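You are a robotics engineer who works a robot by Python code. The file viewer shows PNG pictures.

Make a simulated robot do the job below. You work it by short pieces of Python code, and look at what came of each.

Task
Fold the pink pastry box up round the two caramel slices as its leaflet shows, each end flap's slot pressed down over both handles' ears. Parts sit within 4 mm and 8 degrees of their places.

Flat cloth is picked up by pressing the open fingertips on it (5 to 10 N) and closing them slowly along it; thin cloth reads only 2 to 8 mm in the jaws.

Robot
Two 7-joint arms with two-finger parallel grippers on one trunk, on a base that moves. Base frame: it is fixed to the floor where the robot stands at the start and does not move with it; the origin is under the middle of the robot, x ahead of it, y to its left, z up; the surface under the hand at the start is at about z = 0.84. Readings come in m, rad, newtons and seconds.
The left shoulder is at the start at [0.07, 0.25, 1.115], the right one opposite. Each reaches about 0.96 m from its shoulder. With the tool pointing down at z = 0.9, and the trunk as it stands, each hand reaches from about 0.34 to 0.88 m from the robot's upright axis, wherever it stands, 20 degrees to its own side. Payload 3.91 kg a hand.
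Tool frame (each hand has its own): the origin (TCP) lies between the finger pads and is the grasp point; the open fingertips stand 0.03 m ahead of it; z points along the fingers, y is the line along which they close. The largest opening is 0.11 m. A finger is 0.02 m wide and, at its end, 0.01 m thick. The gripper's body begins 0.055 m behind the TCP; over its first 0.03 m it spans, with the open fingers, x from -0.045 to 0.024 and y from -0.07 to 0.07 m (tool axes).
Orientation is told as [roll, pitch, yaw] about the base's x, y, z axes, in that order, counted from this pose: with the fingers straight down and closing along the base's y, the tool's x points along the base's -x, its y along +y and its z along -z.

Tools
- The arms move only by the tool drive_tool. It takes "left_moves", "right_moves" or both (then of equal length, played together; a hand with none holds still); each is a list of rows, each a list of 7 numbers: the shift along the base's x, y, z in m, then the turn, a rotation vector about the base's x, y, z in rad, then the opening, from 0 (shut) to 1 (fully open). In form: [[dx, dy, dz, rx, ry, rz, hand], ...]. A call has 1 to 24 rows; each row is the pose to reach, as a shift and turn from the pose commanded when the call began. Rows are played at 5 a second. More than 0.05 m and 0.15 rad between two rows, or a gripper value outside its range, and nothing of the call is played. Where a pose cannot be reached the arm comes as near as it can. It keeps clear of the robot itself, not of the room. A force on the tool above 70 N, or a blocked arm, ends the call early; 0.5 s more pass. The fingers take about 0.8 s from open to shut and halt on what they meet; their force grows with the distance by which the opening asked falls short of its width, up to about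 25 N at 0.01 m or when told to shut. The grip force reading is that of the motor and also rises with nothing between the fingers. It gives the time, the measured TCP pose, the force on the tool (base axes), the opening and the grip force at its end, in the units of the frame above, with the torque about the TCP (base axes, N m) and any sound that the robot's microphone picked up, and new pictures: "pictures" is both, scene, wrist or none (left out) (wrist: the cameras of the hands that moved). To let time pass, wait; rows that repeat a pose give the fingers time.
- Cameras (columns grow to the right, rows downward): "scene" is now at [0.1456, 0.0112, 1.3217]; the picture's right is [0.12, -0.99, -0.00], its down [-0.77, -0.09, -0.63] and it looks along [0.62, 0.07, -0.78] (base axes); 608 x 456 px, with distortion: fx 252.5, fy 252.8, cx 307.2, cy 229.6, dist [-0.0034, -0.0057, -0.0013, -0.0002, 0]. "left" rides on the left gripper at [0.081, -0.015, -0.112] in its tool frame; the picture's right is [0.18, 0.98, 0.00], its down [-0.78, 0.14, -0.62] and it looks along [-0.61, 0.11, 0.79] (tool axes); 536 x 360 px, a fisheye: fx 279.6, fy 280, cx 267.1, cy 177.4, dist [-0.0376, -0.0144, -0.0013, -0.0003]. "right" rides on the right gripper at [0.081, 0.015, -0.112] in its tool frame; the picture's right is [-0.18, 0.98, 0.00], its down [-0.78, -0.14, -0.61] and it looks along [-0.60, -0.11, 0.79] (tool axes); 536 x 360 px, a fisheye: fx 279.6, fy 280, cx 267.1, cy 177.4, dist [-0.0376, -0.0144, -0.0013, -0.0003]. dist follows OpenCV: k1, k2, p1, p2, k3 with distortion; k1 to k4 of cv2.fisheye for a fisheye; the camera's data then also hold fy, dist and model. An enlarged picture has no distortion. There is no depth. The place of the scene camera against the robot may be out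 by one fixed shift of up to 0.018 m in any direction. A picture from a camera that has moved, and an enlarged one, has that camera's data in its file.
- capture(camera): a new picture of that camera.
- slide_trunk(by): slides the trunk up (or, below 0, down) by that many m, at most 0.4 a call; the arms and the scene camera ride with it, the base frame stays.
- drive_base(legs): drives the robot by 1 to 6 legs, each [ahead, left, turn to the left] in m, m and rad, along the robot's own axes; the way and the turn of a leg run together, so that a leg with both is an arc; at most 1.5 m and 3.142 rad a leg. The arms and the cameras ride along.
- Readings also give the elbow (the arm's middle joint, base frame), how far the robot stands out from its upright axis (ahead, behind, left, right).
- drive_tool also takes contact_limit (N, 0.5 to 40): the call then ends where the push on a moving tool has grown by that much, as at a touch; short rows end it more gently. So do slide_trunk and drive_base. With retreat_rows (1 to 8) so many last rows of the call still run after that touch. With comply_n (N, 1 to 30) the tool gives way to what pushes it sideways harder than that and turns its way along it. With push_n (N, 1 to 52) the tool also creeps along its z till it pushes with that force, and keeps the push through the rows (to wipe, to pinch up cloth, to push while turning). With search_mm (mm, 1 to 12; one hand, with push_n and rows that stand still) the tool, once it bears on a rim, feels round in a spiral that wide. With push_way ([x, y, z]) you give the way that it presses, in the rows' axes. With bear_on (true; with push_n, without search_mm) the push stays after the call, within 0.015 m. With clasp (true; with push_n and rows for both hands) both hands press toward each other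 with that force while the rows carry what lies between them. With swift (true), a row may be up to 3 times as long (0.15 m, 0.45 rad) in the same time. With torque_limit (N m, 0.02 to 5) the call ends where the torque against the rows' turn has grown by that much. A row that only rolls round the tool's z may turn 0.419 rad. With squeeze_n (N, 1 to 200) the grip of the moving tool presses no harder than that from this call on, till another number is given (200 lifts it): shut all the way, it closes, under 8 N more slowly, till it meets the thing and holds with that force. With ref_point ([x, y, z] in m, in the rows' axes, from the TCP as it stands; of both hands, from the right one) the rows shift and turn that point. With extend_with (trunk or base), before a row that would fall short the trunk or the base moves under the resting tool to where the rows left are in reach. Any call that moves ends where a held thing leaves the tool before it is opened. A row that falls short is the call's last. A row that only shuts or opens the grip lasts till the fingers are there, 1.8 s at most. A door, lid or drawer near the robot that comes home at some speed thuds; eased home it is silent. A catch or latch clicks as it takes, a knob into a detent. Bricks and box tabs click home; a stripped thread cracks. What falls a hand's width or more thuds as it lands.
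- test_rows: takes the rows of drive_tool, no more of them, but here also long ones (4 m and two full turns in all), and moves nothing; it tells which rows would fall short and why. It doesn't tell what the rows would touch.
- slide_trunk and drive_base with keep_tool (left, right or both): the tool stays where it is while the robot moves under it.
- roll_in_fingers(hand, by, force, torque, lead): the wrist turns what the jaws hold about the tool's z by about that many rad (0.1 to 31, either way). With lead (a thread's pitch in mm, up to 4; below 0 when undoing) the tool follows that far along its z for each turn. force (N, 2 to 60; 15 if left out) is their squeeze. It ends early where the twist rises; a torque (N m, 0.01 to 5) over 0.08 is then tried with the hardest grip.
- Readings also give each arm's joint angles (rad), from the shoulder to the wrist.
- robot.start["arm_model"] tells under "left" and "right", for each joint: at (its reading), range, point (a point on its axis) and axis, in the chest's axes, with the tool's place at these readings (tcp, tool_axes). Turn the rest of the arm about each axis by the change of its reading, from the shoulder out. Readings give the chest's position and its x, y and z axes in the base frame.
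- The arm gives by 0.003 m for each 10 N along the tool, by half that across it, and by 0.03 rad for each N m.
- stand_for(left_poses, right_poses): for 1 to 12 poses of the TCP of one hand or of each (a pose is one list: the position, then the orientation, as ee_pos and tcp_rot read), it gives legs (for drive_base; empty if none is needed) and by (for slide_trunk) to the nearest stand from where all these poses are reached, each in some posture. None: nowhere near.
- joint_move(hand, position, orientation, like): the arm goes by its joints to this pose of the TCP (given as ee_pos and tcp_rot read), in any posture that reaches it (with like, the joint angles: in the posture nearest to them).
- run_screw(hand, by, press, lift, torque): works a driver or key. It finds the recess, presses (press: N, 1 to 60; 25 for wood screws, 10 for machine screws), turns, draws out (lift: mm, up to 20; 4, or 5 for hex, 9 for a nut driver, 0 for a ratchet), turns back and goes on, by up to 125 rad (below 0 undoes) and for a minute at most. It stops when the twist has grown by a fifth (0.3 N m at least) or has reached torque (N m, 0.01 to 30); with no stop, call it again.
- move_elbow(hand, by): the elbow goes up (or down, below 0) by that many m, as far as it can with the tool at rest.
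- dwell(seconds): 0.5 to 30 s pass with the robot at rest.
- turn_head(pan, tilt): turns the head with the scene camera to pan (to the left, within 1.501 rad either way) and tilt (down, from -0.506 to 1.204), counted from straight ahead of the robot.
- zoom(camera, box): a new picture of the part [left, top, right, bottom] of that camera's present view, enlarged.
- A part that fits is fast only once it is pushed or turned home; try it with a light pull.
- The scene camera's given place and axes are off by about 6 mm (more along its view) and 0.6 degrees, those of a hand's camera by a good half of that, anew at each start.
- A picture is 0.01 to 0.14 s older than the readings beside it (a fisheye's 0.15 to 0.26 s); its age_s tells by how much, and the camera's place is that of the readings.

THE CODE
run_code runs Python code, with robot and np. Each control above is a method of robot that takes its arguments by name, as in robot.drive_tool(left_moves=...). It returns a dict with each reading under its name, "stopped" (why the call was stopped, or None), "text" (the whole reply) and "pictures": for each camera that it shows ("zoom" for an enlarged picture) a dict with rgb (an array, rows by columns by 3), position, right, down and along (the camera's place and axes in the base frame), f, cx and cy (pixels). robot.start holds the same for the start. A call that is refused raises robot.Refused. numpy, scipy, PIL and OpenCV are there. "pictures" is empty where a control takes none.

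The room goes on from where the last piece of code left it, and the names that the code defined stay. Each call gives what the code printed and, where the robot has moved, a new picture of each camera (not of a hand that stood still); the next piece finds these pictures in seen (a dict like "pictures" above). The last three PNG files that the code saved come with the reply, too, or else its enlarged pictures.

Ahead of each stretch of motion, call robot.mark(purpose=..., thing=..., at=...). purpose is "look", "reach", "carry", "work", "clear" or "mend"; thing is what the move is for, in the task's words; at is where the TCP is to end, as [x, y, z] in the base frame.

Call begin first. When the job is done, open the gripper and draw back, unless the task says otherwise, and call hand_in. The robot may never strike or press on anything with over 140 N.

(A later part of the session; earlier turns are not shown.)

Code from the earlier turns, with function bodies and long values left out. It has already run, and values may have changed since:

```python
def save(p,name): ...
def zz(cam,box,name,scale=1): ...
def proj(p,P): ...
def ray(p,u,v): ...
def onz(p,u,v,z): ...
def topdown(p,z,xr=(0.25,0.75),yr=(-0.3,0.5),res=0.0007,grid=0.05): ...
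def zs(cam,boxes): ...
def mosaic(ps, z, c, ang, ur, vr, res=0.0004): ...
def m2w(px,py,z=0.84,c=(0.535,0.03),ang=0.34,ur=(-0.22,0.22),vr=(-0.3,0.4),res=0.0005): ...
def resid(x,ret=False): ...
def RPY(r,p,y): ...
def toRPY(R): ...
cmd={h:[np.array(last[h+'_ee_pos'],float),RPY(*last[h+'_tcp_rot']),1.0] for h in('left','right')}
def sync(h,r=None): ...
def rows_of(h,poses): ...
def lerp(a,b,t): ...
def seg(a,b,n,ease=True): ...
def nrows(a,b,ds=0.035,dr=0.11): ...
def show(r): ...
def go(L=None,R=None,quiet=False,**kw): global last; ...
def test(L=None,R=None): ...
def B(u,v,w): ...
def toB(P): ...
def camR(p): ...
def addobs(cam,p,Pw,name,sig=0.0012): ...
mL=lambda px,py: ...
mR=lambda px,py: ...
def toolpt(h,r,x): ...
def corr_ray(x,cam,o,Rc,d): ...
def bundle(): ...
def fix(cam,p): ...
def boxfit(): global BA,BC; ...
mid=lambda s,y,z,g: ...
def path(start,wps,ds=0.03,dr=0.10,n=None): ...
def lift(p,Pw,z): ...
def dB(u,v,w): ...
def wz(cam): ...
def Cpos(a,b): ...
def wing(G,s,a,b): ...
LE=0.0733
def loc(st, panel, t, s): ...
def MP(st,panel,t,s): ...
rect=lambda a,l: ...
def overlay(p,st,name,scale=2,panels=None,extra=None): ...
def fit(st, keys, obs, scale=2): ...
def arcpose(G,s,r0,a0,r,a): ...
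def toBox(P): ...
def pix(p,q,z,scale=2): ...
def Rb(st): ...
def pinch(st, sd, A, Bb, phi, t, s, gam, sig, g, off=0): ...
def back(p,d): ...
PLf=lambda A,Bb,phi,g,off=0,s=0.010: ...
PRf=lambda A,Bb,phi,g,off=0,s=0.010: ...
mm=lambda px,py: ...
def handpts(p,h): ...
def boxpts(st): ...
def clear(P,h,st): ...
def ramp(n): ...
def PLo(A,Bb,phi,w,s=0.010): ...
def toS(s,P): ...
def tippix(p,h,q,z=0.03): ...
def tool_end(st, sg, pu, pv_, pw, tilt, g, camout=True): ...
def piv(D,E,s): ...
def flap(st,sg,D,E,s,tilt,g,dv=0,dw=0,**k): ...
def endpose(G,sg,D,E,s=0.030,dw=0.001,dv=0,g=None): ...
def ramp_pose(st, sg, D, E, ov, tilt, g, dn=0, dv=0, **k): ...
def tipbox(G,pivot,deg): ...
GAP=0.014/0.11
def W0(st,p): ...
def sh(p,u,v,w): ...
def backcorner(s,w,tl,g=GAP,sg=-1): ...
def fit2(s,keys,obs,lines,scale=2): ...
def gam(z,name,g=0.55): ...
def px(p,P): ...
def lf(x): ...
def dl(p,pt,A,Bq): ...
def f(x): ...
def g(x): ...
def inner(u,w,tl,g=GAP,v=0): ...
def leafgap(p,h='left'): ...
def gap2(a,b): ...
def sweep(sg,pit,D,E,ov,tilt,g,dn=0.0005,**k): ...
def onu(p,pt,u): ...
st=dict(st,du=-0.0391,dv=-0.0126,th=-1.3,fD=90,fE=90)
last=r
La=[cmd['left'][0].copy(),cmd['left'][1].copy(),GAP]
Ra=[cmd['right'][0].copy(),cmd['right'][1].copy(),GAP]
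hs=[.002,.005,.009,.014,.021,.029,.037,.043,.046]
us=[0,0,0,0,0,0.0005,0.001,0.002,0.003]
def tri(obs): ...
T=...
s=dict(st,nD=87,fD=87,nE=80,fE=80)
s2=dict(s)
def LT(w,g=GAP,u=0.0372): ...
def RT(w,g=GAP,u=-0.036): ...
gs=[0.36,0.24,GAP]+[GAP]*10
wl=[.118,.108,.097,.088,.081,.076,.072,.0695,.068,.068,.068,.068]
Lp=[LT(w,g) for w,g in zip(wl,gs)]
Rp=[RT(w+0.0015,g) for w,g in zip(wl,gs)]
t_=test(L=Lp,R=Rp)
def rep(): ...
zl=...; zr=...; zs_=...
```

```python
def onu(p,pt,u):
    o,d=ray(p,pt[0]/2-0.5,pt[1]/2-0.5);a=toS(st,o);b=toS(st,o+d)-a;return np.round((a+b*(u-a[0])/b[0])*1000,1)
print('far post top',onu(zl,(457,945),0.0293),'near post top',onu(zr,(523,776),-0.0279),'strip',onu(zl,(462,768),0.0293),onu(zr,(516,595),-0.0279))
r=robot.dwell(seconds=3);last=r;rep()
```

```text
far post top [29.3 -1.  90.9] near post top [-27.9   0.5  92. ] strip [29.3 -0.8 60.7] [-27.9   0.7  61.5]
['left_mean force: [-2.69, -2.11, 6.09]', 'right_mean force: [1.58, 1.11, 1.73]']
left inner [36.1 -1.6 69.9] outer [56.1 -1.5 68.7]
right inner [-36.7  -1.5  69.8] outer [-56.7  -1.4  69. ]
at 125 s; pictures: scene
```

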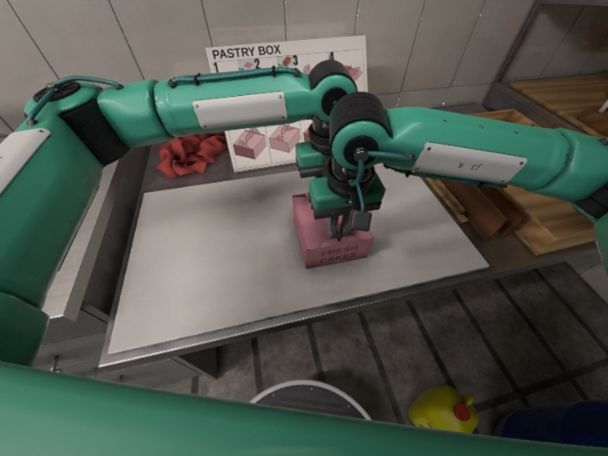

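```python
for k in range(2):
    r=robot.dwell(seconds=4);last=r;rep()
zl=fix('left',zz('left',[190,40,360,205],'z2.png',2))
```

```text
['left_mean force: [-2.38, -1.66, 6.05]', 'right_mean force: [1.21, 0.78, 1.65]']
left inner [36.3 -1.4 69.8] outer [56.3 -1.3 68.6]
right inner [-36.7  -1.5  69.8] outer [-56.7  -1.4  69. ]
['left_mean force: [-2.3, -1.62, 5.69]', 'right_mean force: [1.46, 0.77, 1.55]']
left inner [36.6 -1.3 69.7] outer [56.5 -1.2 68.5]
right inner [-36.7  -1.5  69.7] outer [-56.7  -1.4  68.9]
at 133 s; pictures: scene, z2.png
```

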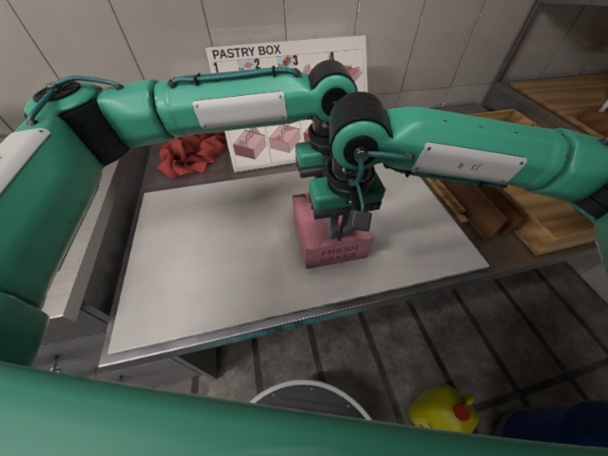

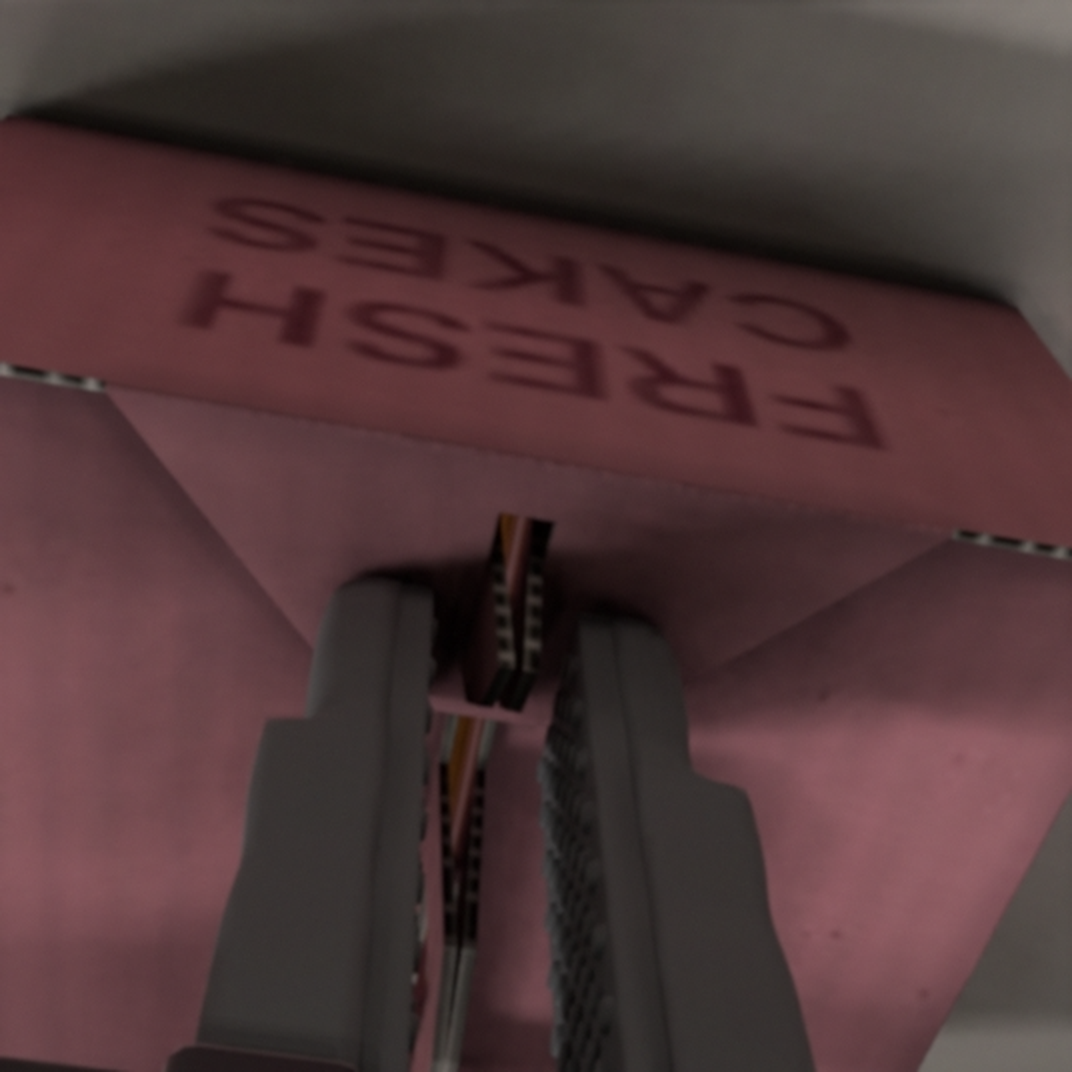

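```python
Lp=[LT(w) for w in(.0677,.0674,.0673,.0673,.0673)];Rp=[RT(w) for w in(.0687,.0678,.0673,.0673,.0673)]
robot.mark(purpose='work',thing="both end flaps' slots pressed down over the ears",at=[round(float(x),4) for x in Rp[-1][0]])
r=go(L=Lp,R=Rp,quiet=True);print(r['stopped']);rep()
r=robot.dwell(seconds=6);last=r;rep()
zl=fix('left',zz('left',[190,40,360,205],'z2.png',2))
zr=fix('right',zz('right',[190,70,360,235],'z3.png',2))
zs_=fix('scene',zz('scene',[285,185,385,275],'z1.png',2))
```

```text
None
['left_mean force: [-2.4, 0.25, 4.89]', 'right_mean force: [0.13, 0.25, 6.08]']
left inner [37.4 -0.8 69.2] outer [57.3 -0.7 68. ]
right inner [-36.1  -0.5  68.8] outer [-56.1  -0.4  68. ]
['left_mean force: [-2.05, -0.05, 3.88]', 'right_mean force: [0.19, 0.41, 5.76]']
left inner [37.6 -1.  68.8] outer [57.6 -0.9 67.6]
right inner [-35.6  -0.6  68.3] outer [-55.6  -0.5  67.5]
at 140 s; pictures: scene, z2.png, z3.png, z1.png
```

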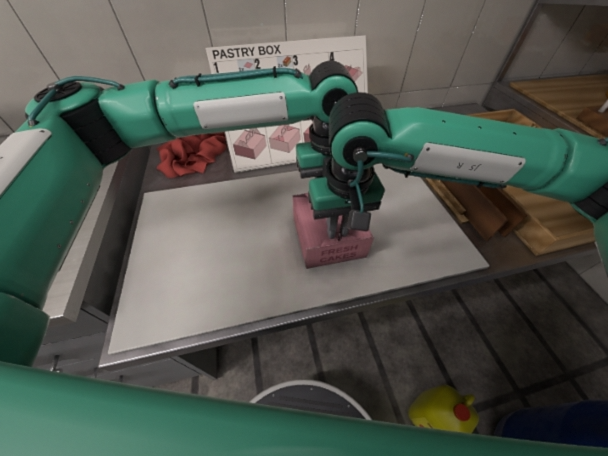

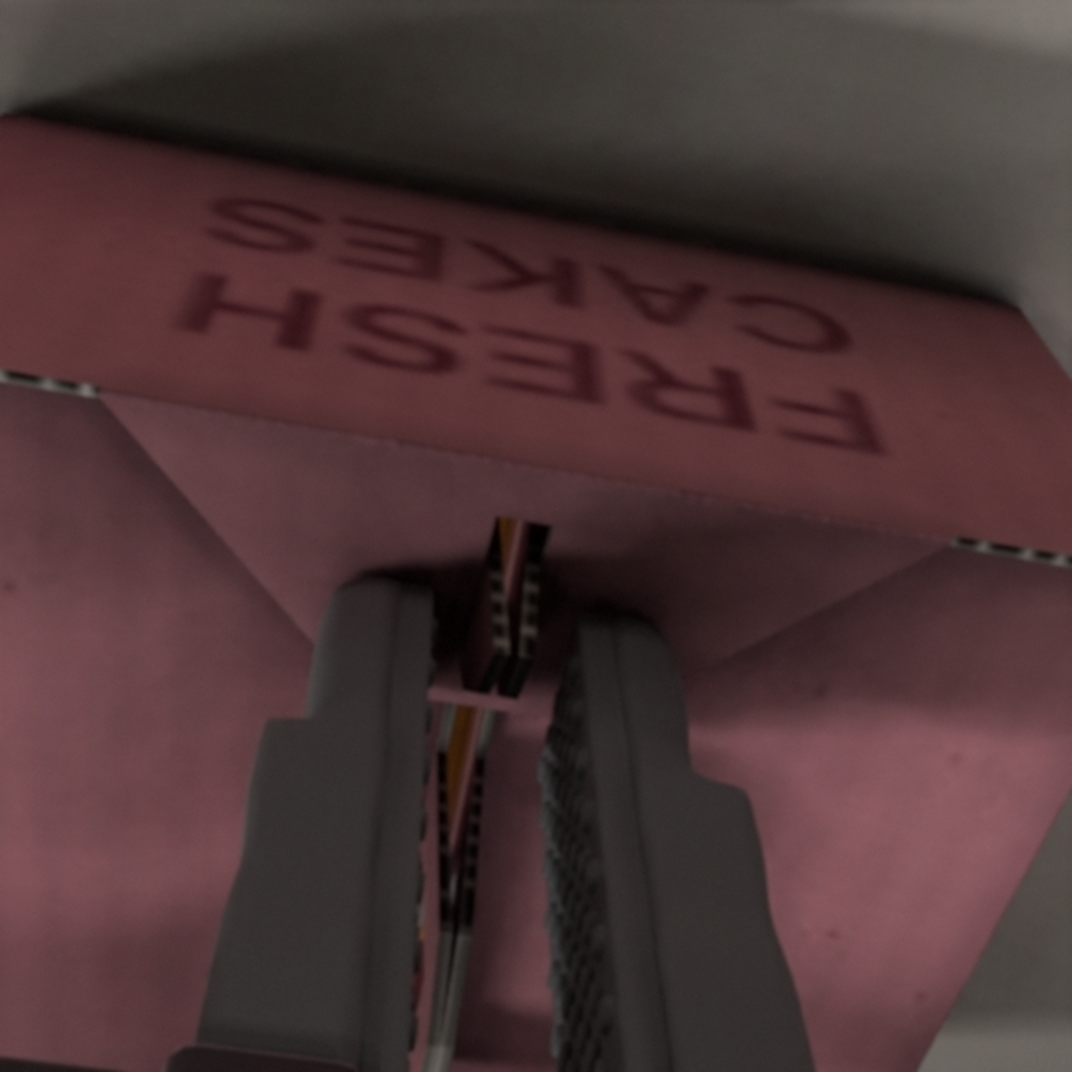

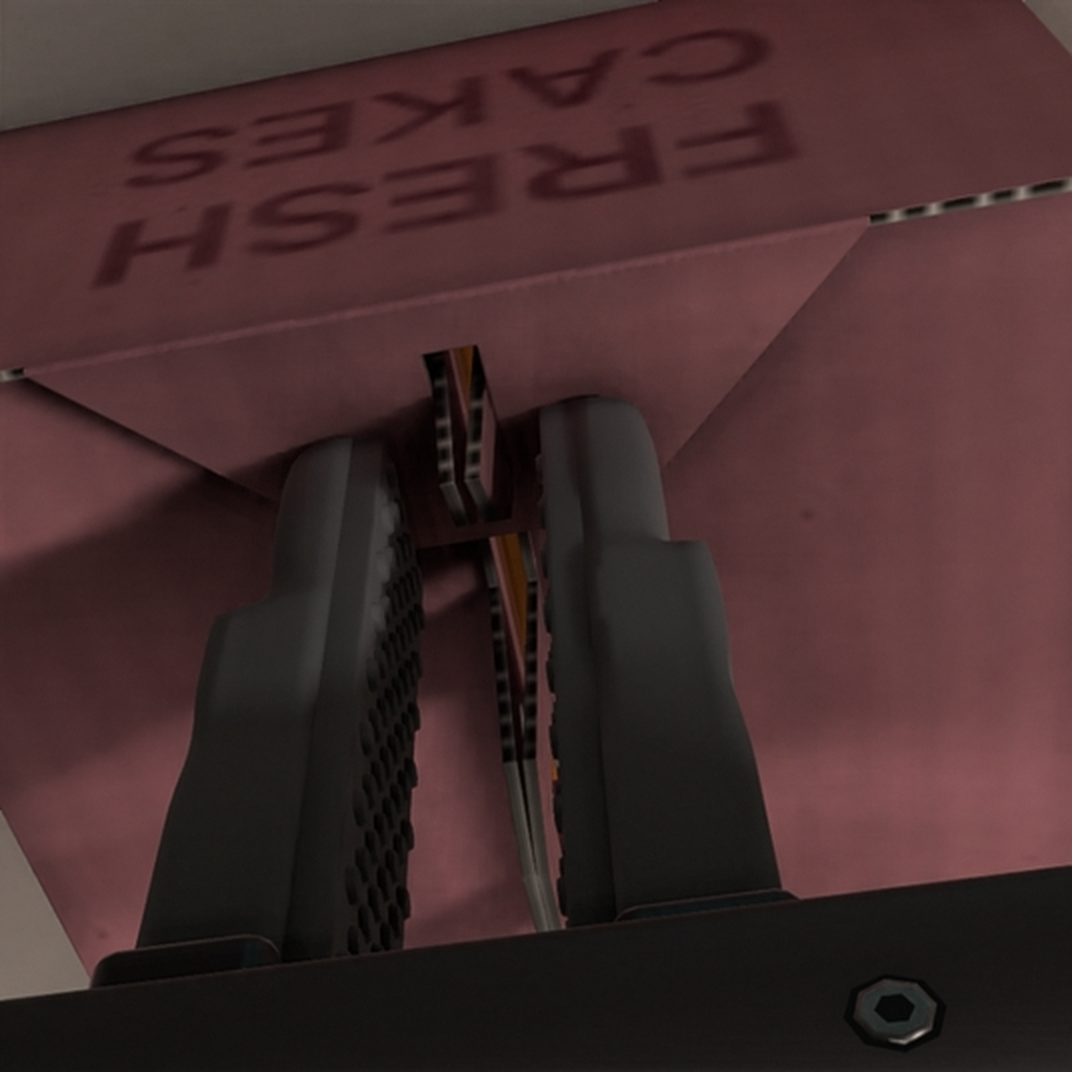

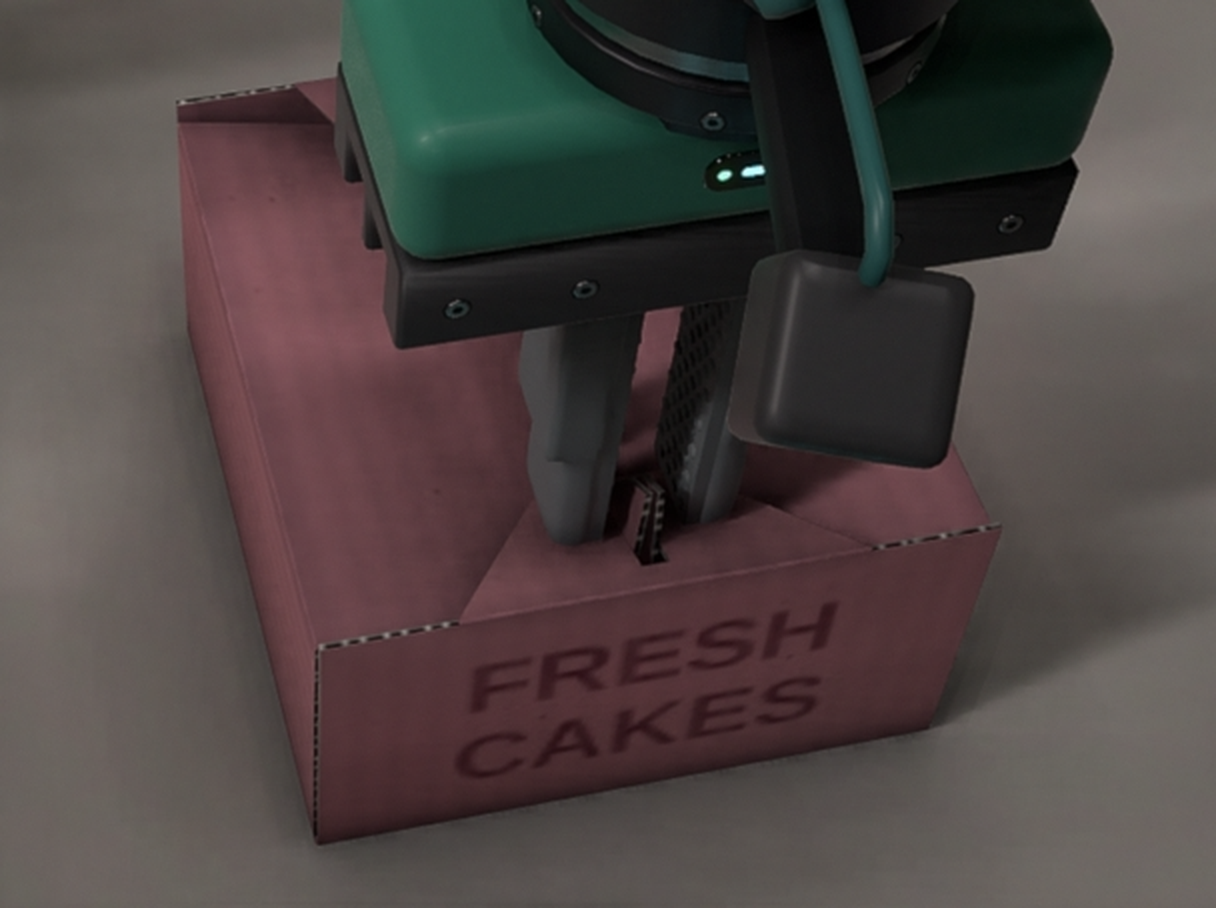

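```python
print('far post top',onu(zl,(456,932),0.0300),'near post top',onu(zr,(520,762),-0.0272))
ws=[.0683,.0698,.0715,.0730,.0738,.0738,.0738,.0738,.0738]
Lp=[LT(w+0.0002) for w in ws];Rp=[RT(w) for w in ws]
robot.mark(purpose='work',thing="both end flaps' slots pressed down over the ears",at=[round(float(x),4) for x in Rp[-1][0]])
r=go(L=Lp,R=Rp,quiet=True);print(r['stopped']);rep()
zl=fix('left',zz('left',[190,40,360,205],'z2.png',2))
zr=fix('right',zz('right',[190,70,360,235],'z3.png',2))
zs_=fix('scene',zz('scene',[285,185,385,275],'z1.png',2))
```

```text
far post top [30.  -1.8 88.4] near post top [-27.2  -1.1  86.8]
None
['left_mean force: [0.29, 0.12, 0.59]', 'right_mean force: [-0.4, 0.37, 2.49]']
left inner [37.3 -0.8 75.4] outer [57.2 -0.7 74.2]
right inner [-36.8  -1.8  73.4] outer [-56.8  -1.7  72.6]
at 142 s; pictures: scene, right, left, z2.png, z3.png, z1.png
```

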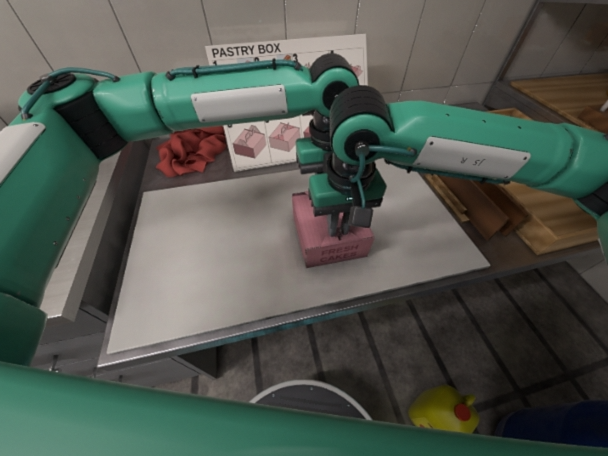

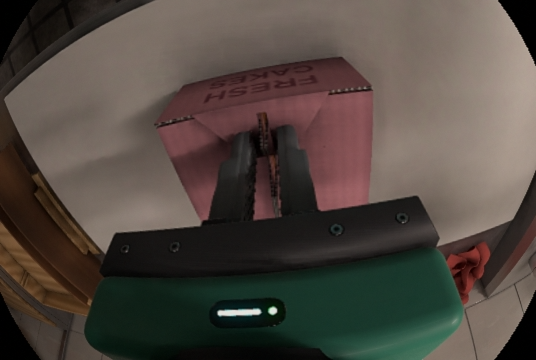

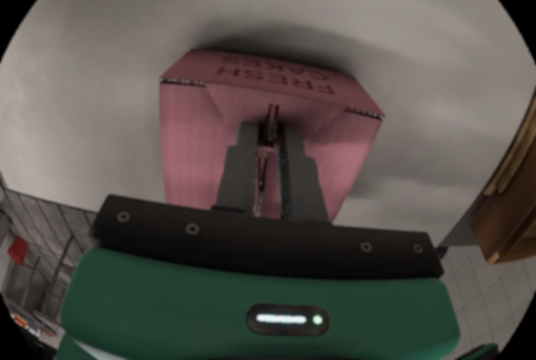

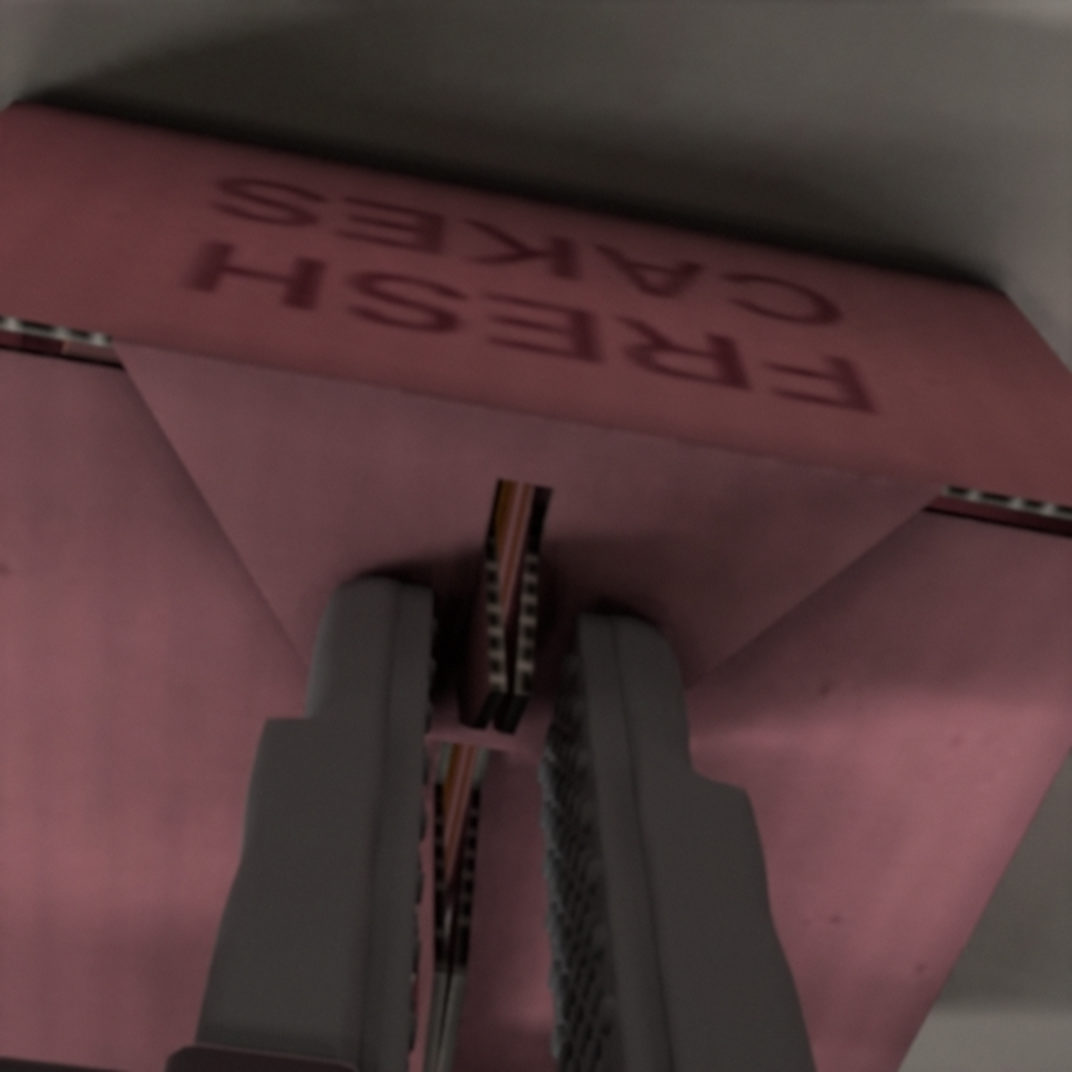

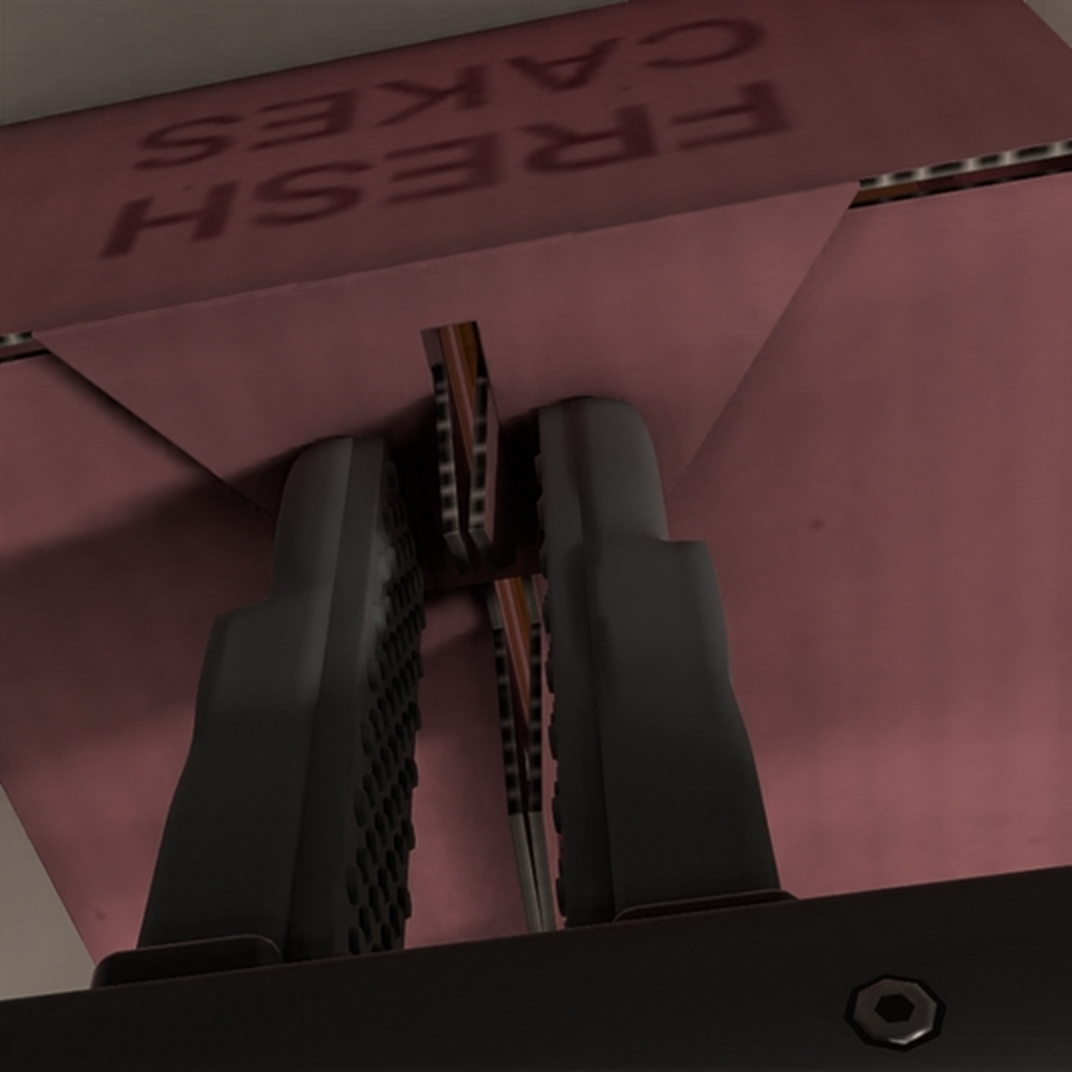

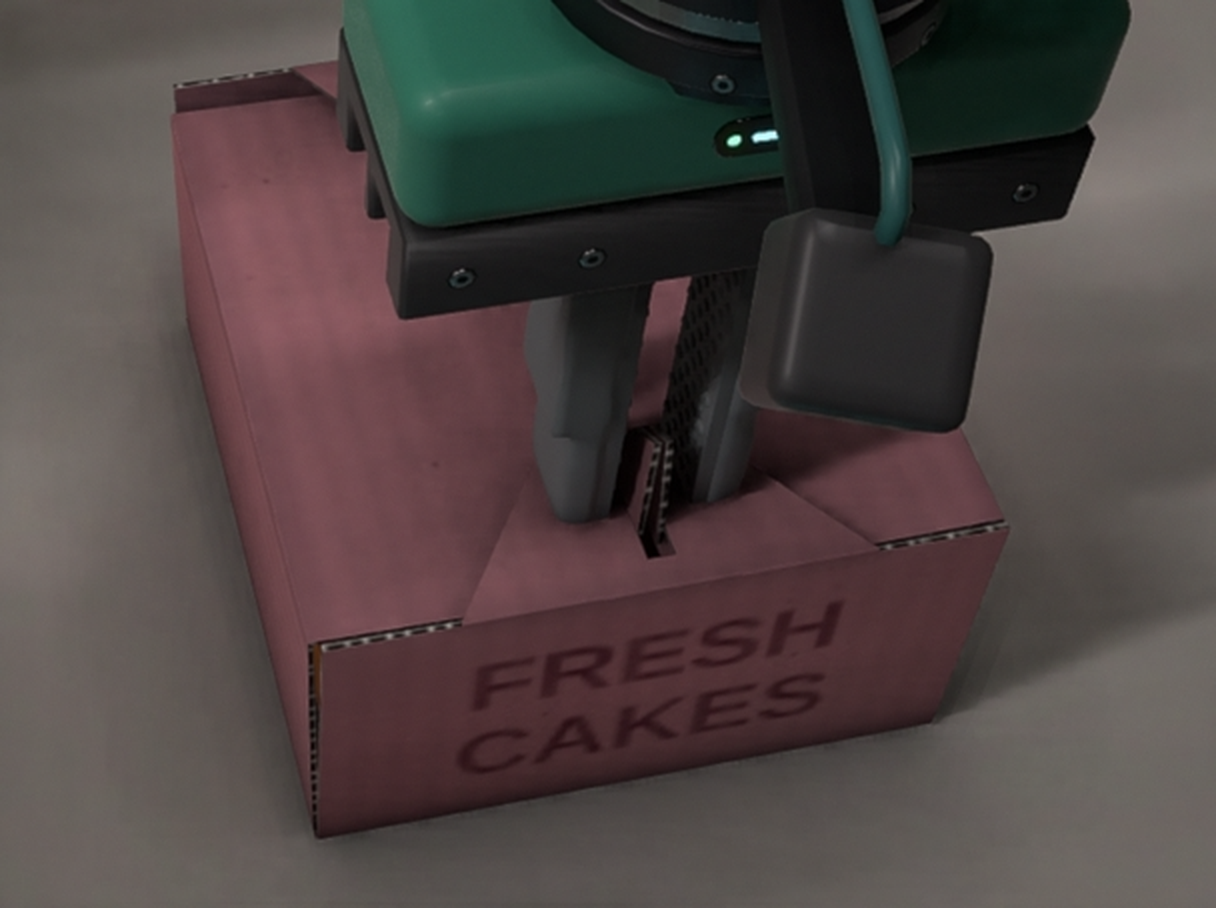

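```python
print('far post top',onu(zl,(452,970),0.032),'near post top',onu(zr,(526,814),-0.0252))
Lp=[LT(w) for w in(.0747,.0752,.0752,.0760,.0767,.0767,.0767,.0767)]
Rp=[RT(w,g) for w,g in((.0749,GAP),(.0757,GAP),(.0757,0),(.0770,0),(.0783,0),(.0783,0),(.0783,0),(.0783,0))]
robot.mark(purpose='work',thing="both end flaps' slots seated on the handles' ears",at=[round(float(x),4) for x in Rp[-1][0]])
r=go(L=Lp,R=Rp);rep()
zl=fix('left',zz('left',[190,40,360,205],'z2.png',2))
zr=fix('right',zz('right',[190,70,360,235],'z3.png',2))
zs_=fix('scene',zz('scene',[285,185,385,275],'z1.png',2))
```

```text
far post top [ 32.   -0.8 101.8] near post top [-25.2  -1.5  97.7]
t 144.1 stopped None
left [0.5397 0.0176 0.9579] [-1.000e-03 -5.800e-02 -2.801e+00] F [1.3, 0.1, 1.9] T [0.02, 0.01, 0.0] w 0.0135 ff 0.1 q [1.595, 0.37, -1.503, 1.73, 1.66, -1.637, -1.435]
right [ 0.4492 -0.0162  0.9593] [ 0.007 -0.036  0.333] F [-0.8, 0.8, -3.0] T [-0.01, 0.1, 0.01] w 0.0019 ff 25.3 q [1.525, 0.396, -1.417, 2.046, -1.583, 1.695, -1.831]
["left joints allow a turn about the tool's z of: [1.571, -2.443]", "right joints allow a turn about the tool's z of: [2.443, -1.047]"]
['left_mean force: [0.32, 0.43, 1.52]', 'right_mean force: [-0.4, -0.12, -2.32]']
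left inner [38.4  0.8 77.7] outer [58.3  0.9 76.5]
right inner [-35.4  -1.1  78.8] outer [-55.4  -1.   78.1]
at 144 s; pictures: scene, right, z2.png, z3.png, z1.png
```

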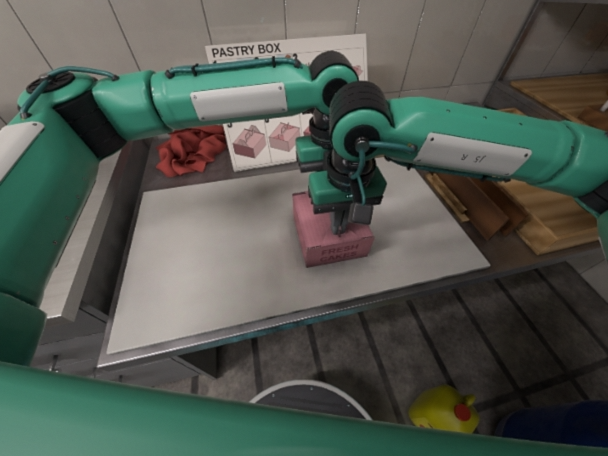

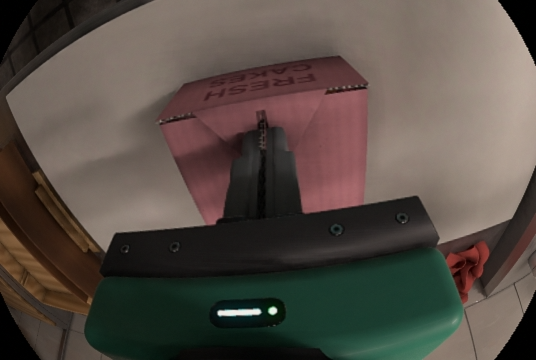

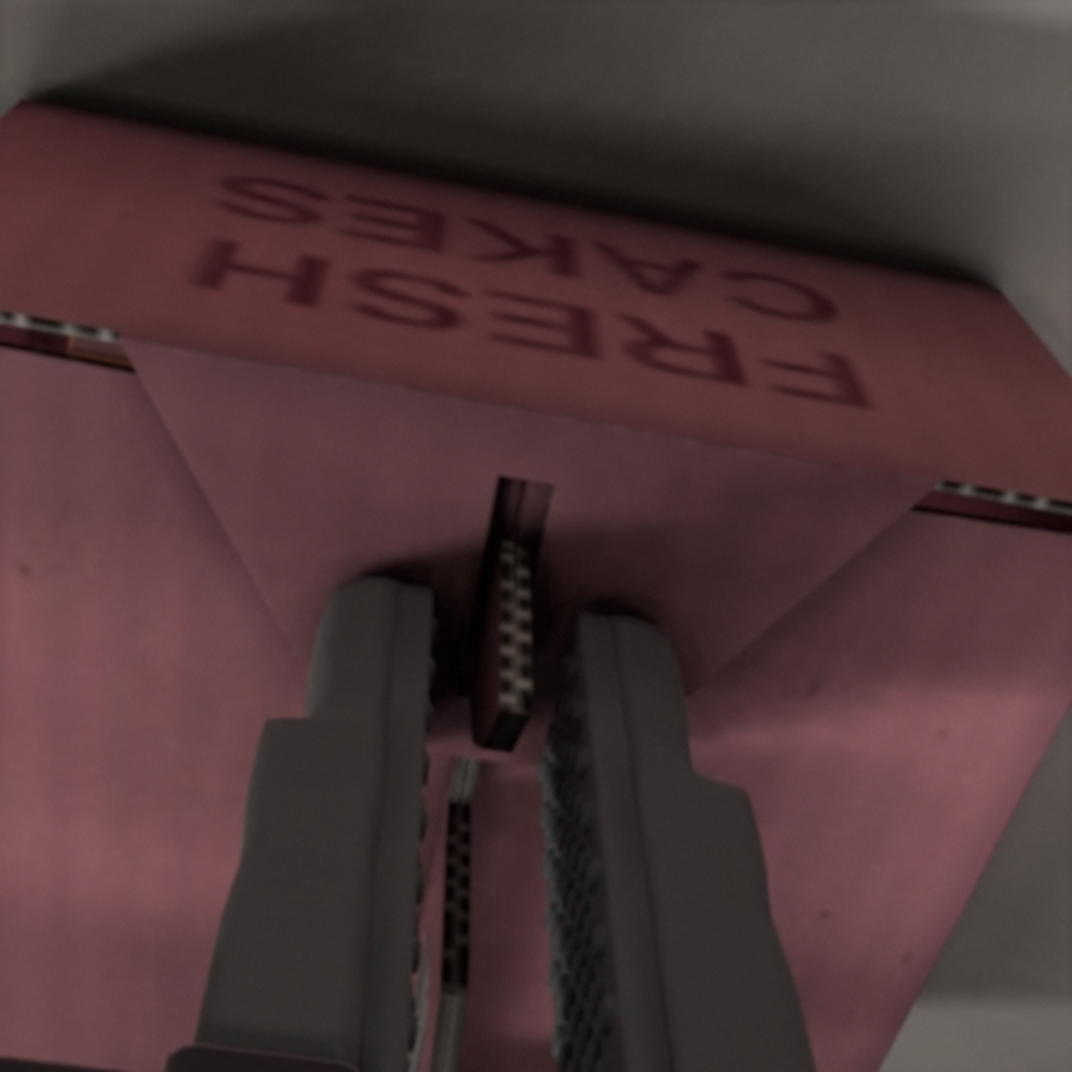

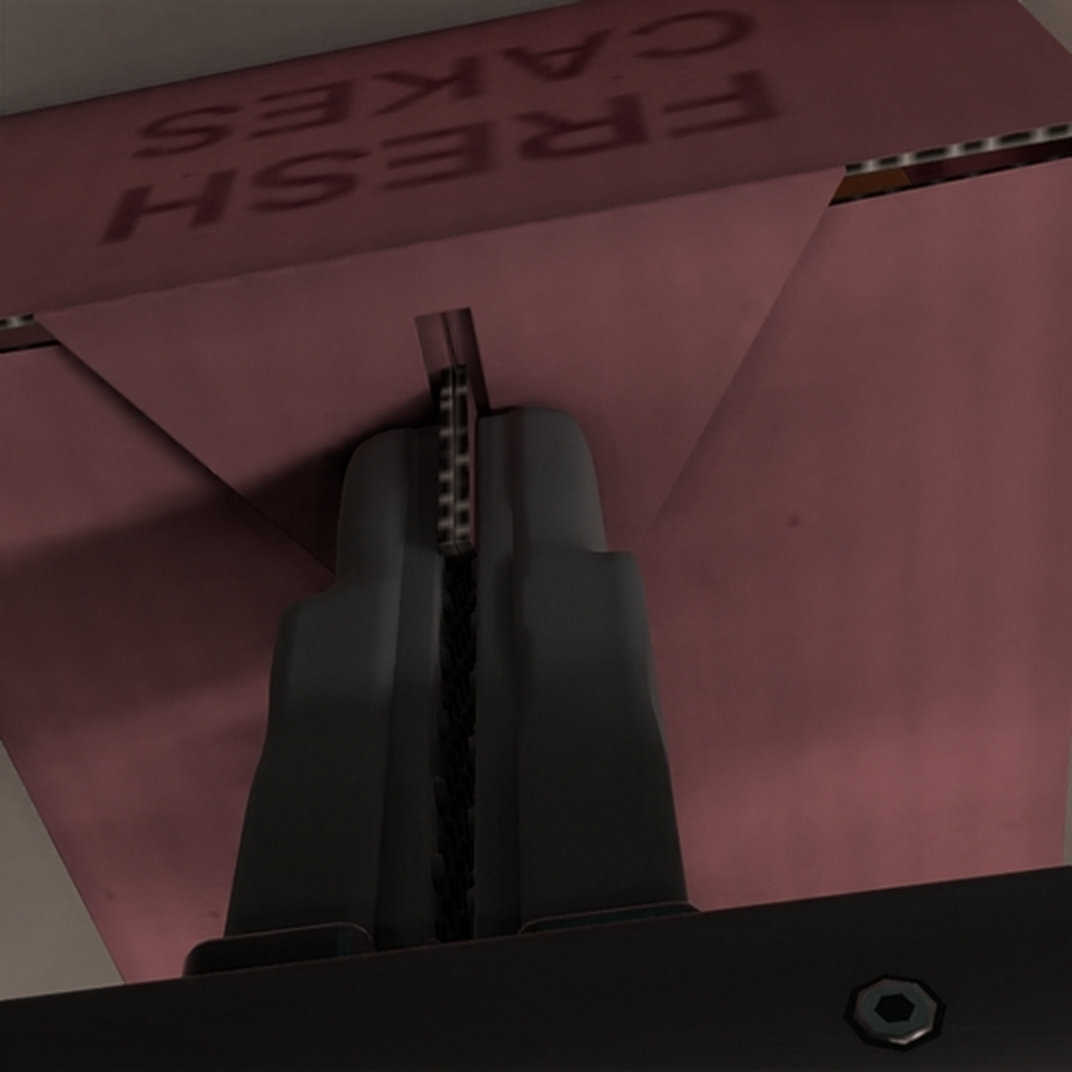

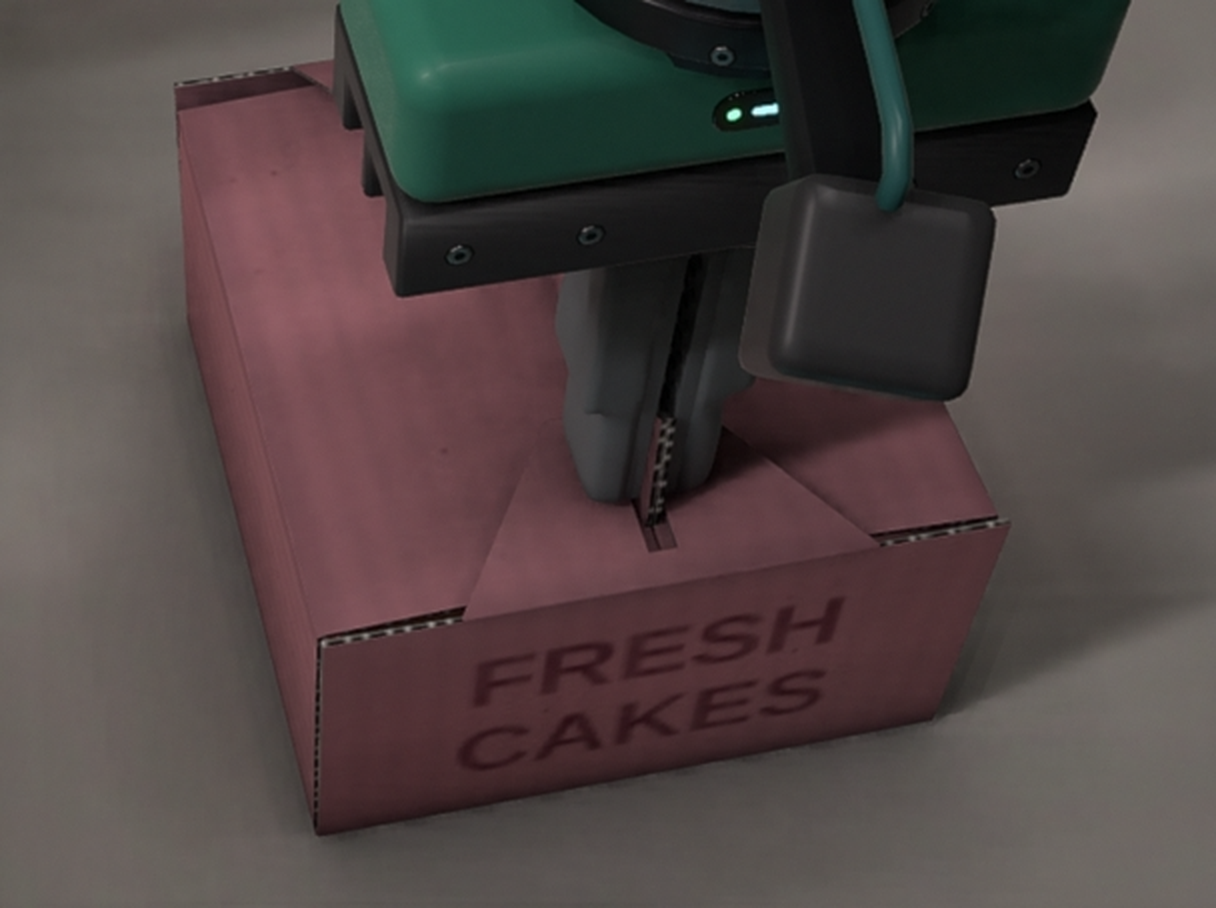

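```python
hs=[0,.001,.003,.006,.011,.018,.027,.037,.045,.049];us=[0,0,0,0,0,0,0.0005,0.001,0.002,0.003];gs=[GAP]*6+[0.22,0.33,0.44,0.5]
La=[cmd['left'][0].copy(),cmd['left'][1].copy(),GAP];Ra=[cmd['right'][0].copy(),cmd['right'][1].copy(),GAP]
Lp=[[sh(La,u,0,h)[0],La[1],g] for h,u,g in zip(hs,us,gs)];Rp=[[sh(Ra,-u,0,h)[0],Ra[1],g] for h,u,g in zip(hs,us,gs)]
robot.mark(purpose='clear',thing='the pastry box',at=[round(float(x),4) for x in Rp[-1][0]])
r=go(L=Lp,R=Rp)
zl=fix('left',zz('left',[150,10,400,210],'z2.png',2))
zr=fix('right',zz('right',[140,10,390,210],'z3.png',2))
zs_=fix('scene',zz('scene',[285,185,385,275],'z1.png',2))
```

```text
t 146.8 stopped None
left [0.5418 0.0144 1.0061] [ 0.    -0.053 -2.803] F [-0.9, -0.3, 0.2] T [-0.05, -0.01, -0.01] w 0.0554 ff 0.0 q [1.651, 0.36, -1.45, 1.705, 1.716, -1.7, -1.438]
right [ 0.4477 -0.0169  1.0087] [ 0.01  -0.032  0.334] F [0.2, 0.6, 0.5] T [-0.01, 0.07, -0.02] w 0.0552 ff 0.0 q [1.616, 0.393, -1.374, 2.03, -1.471, 1.726, -1.827]
["left joints allow a turn about the tool's z of: [1.571, -2.443]", "right joints allow a turn about the tool's z of: [2.443, -1.047]"]
at 147 s; pictures: scene, right, left, z2.png, z3.png, z1.png
```

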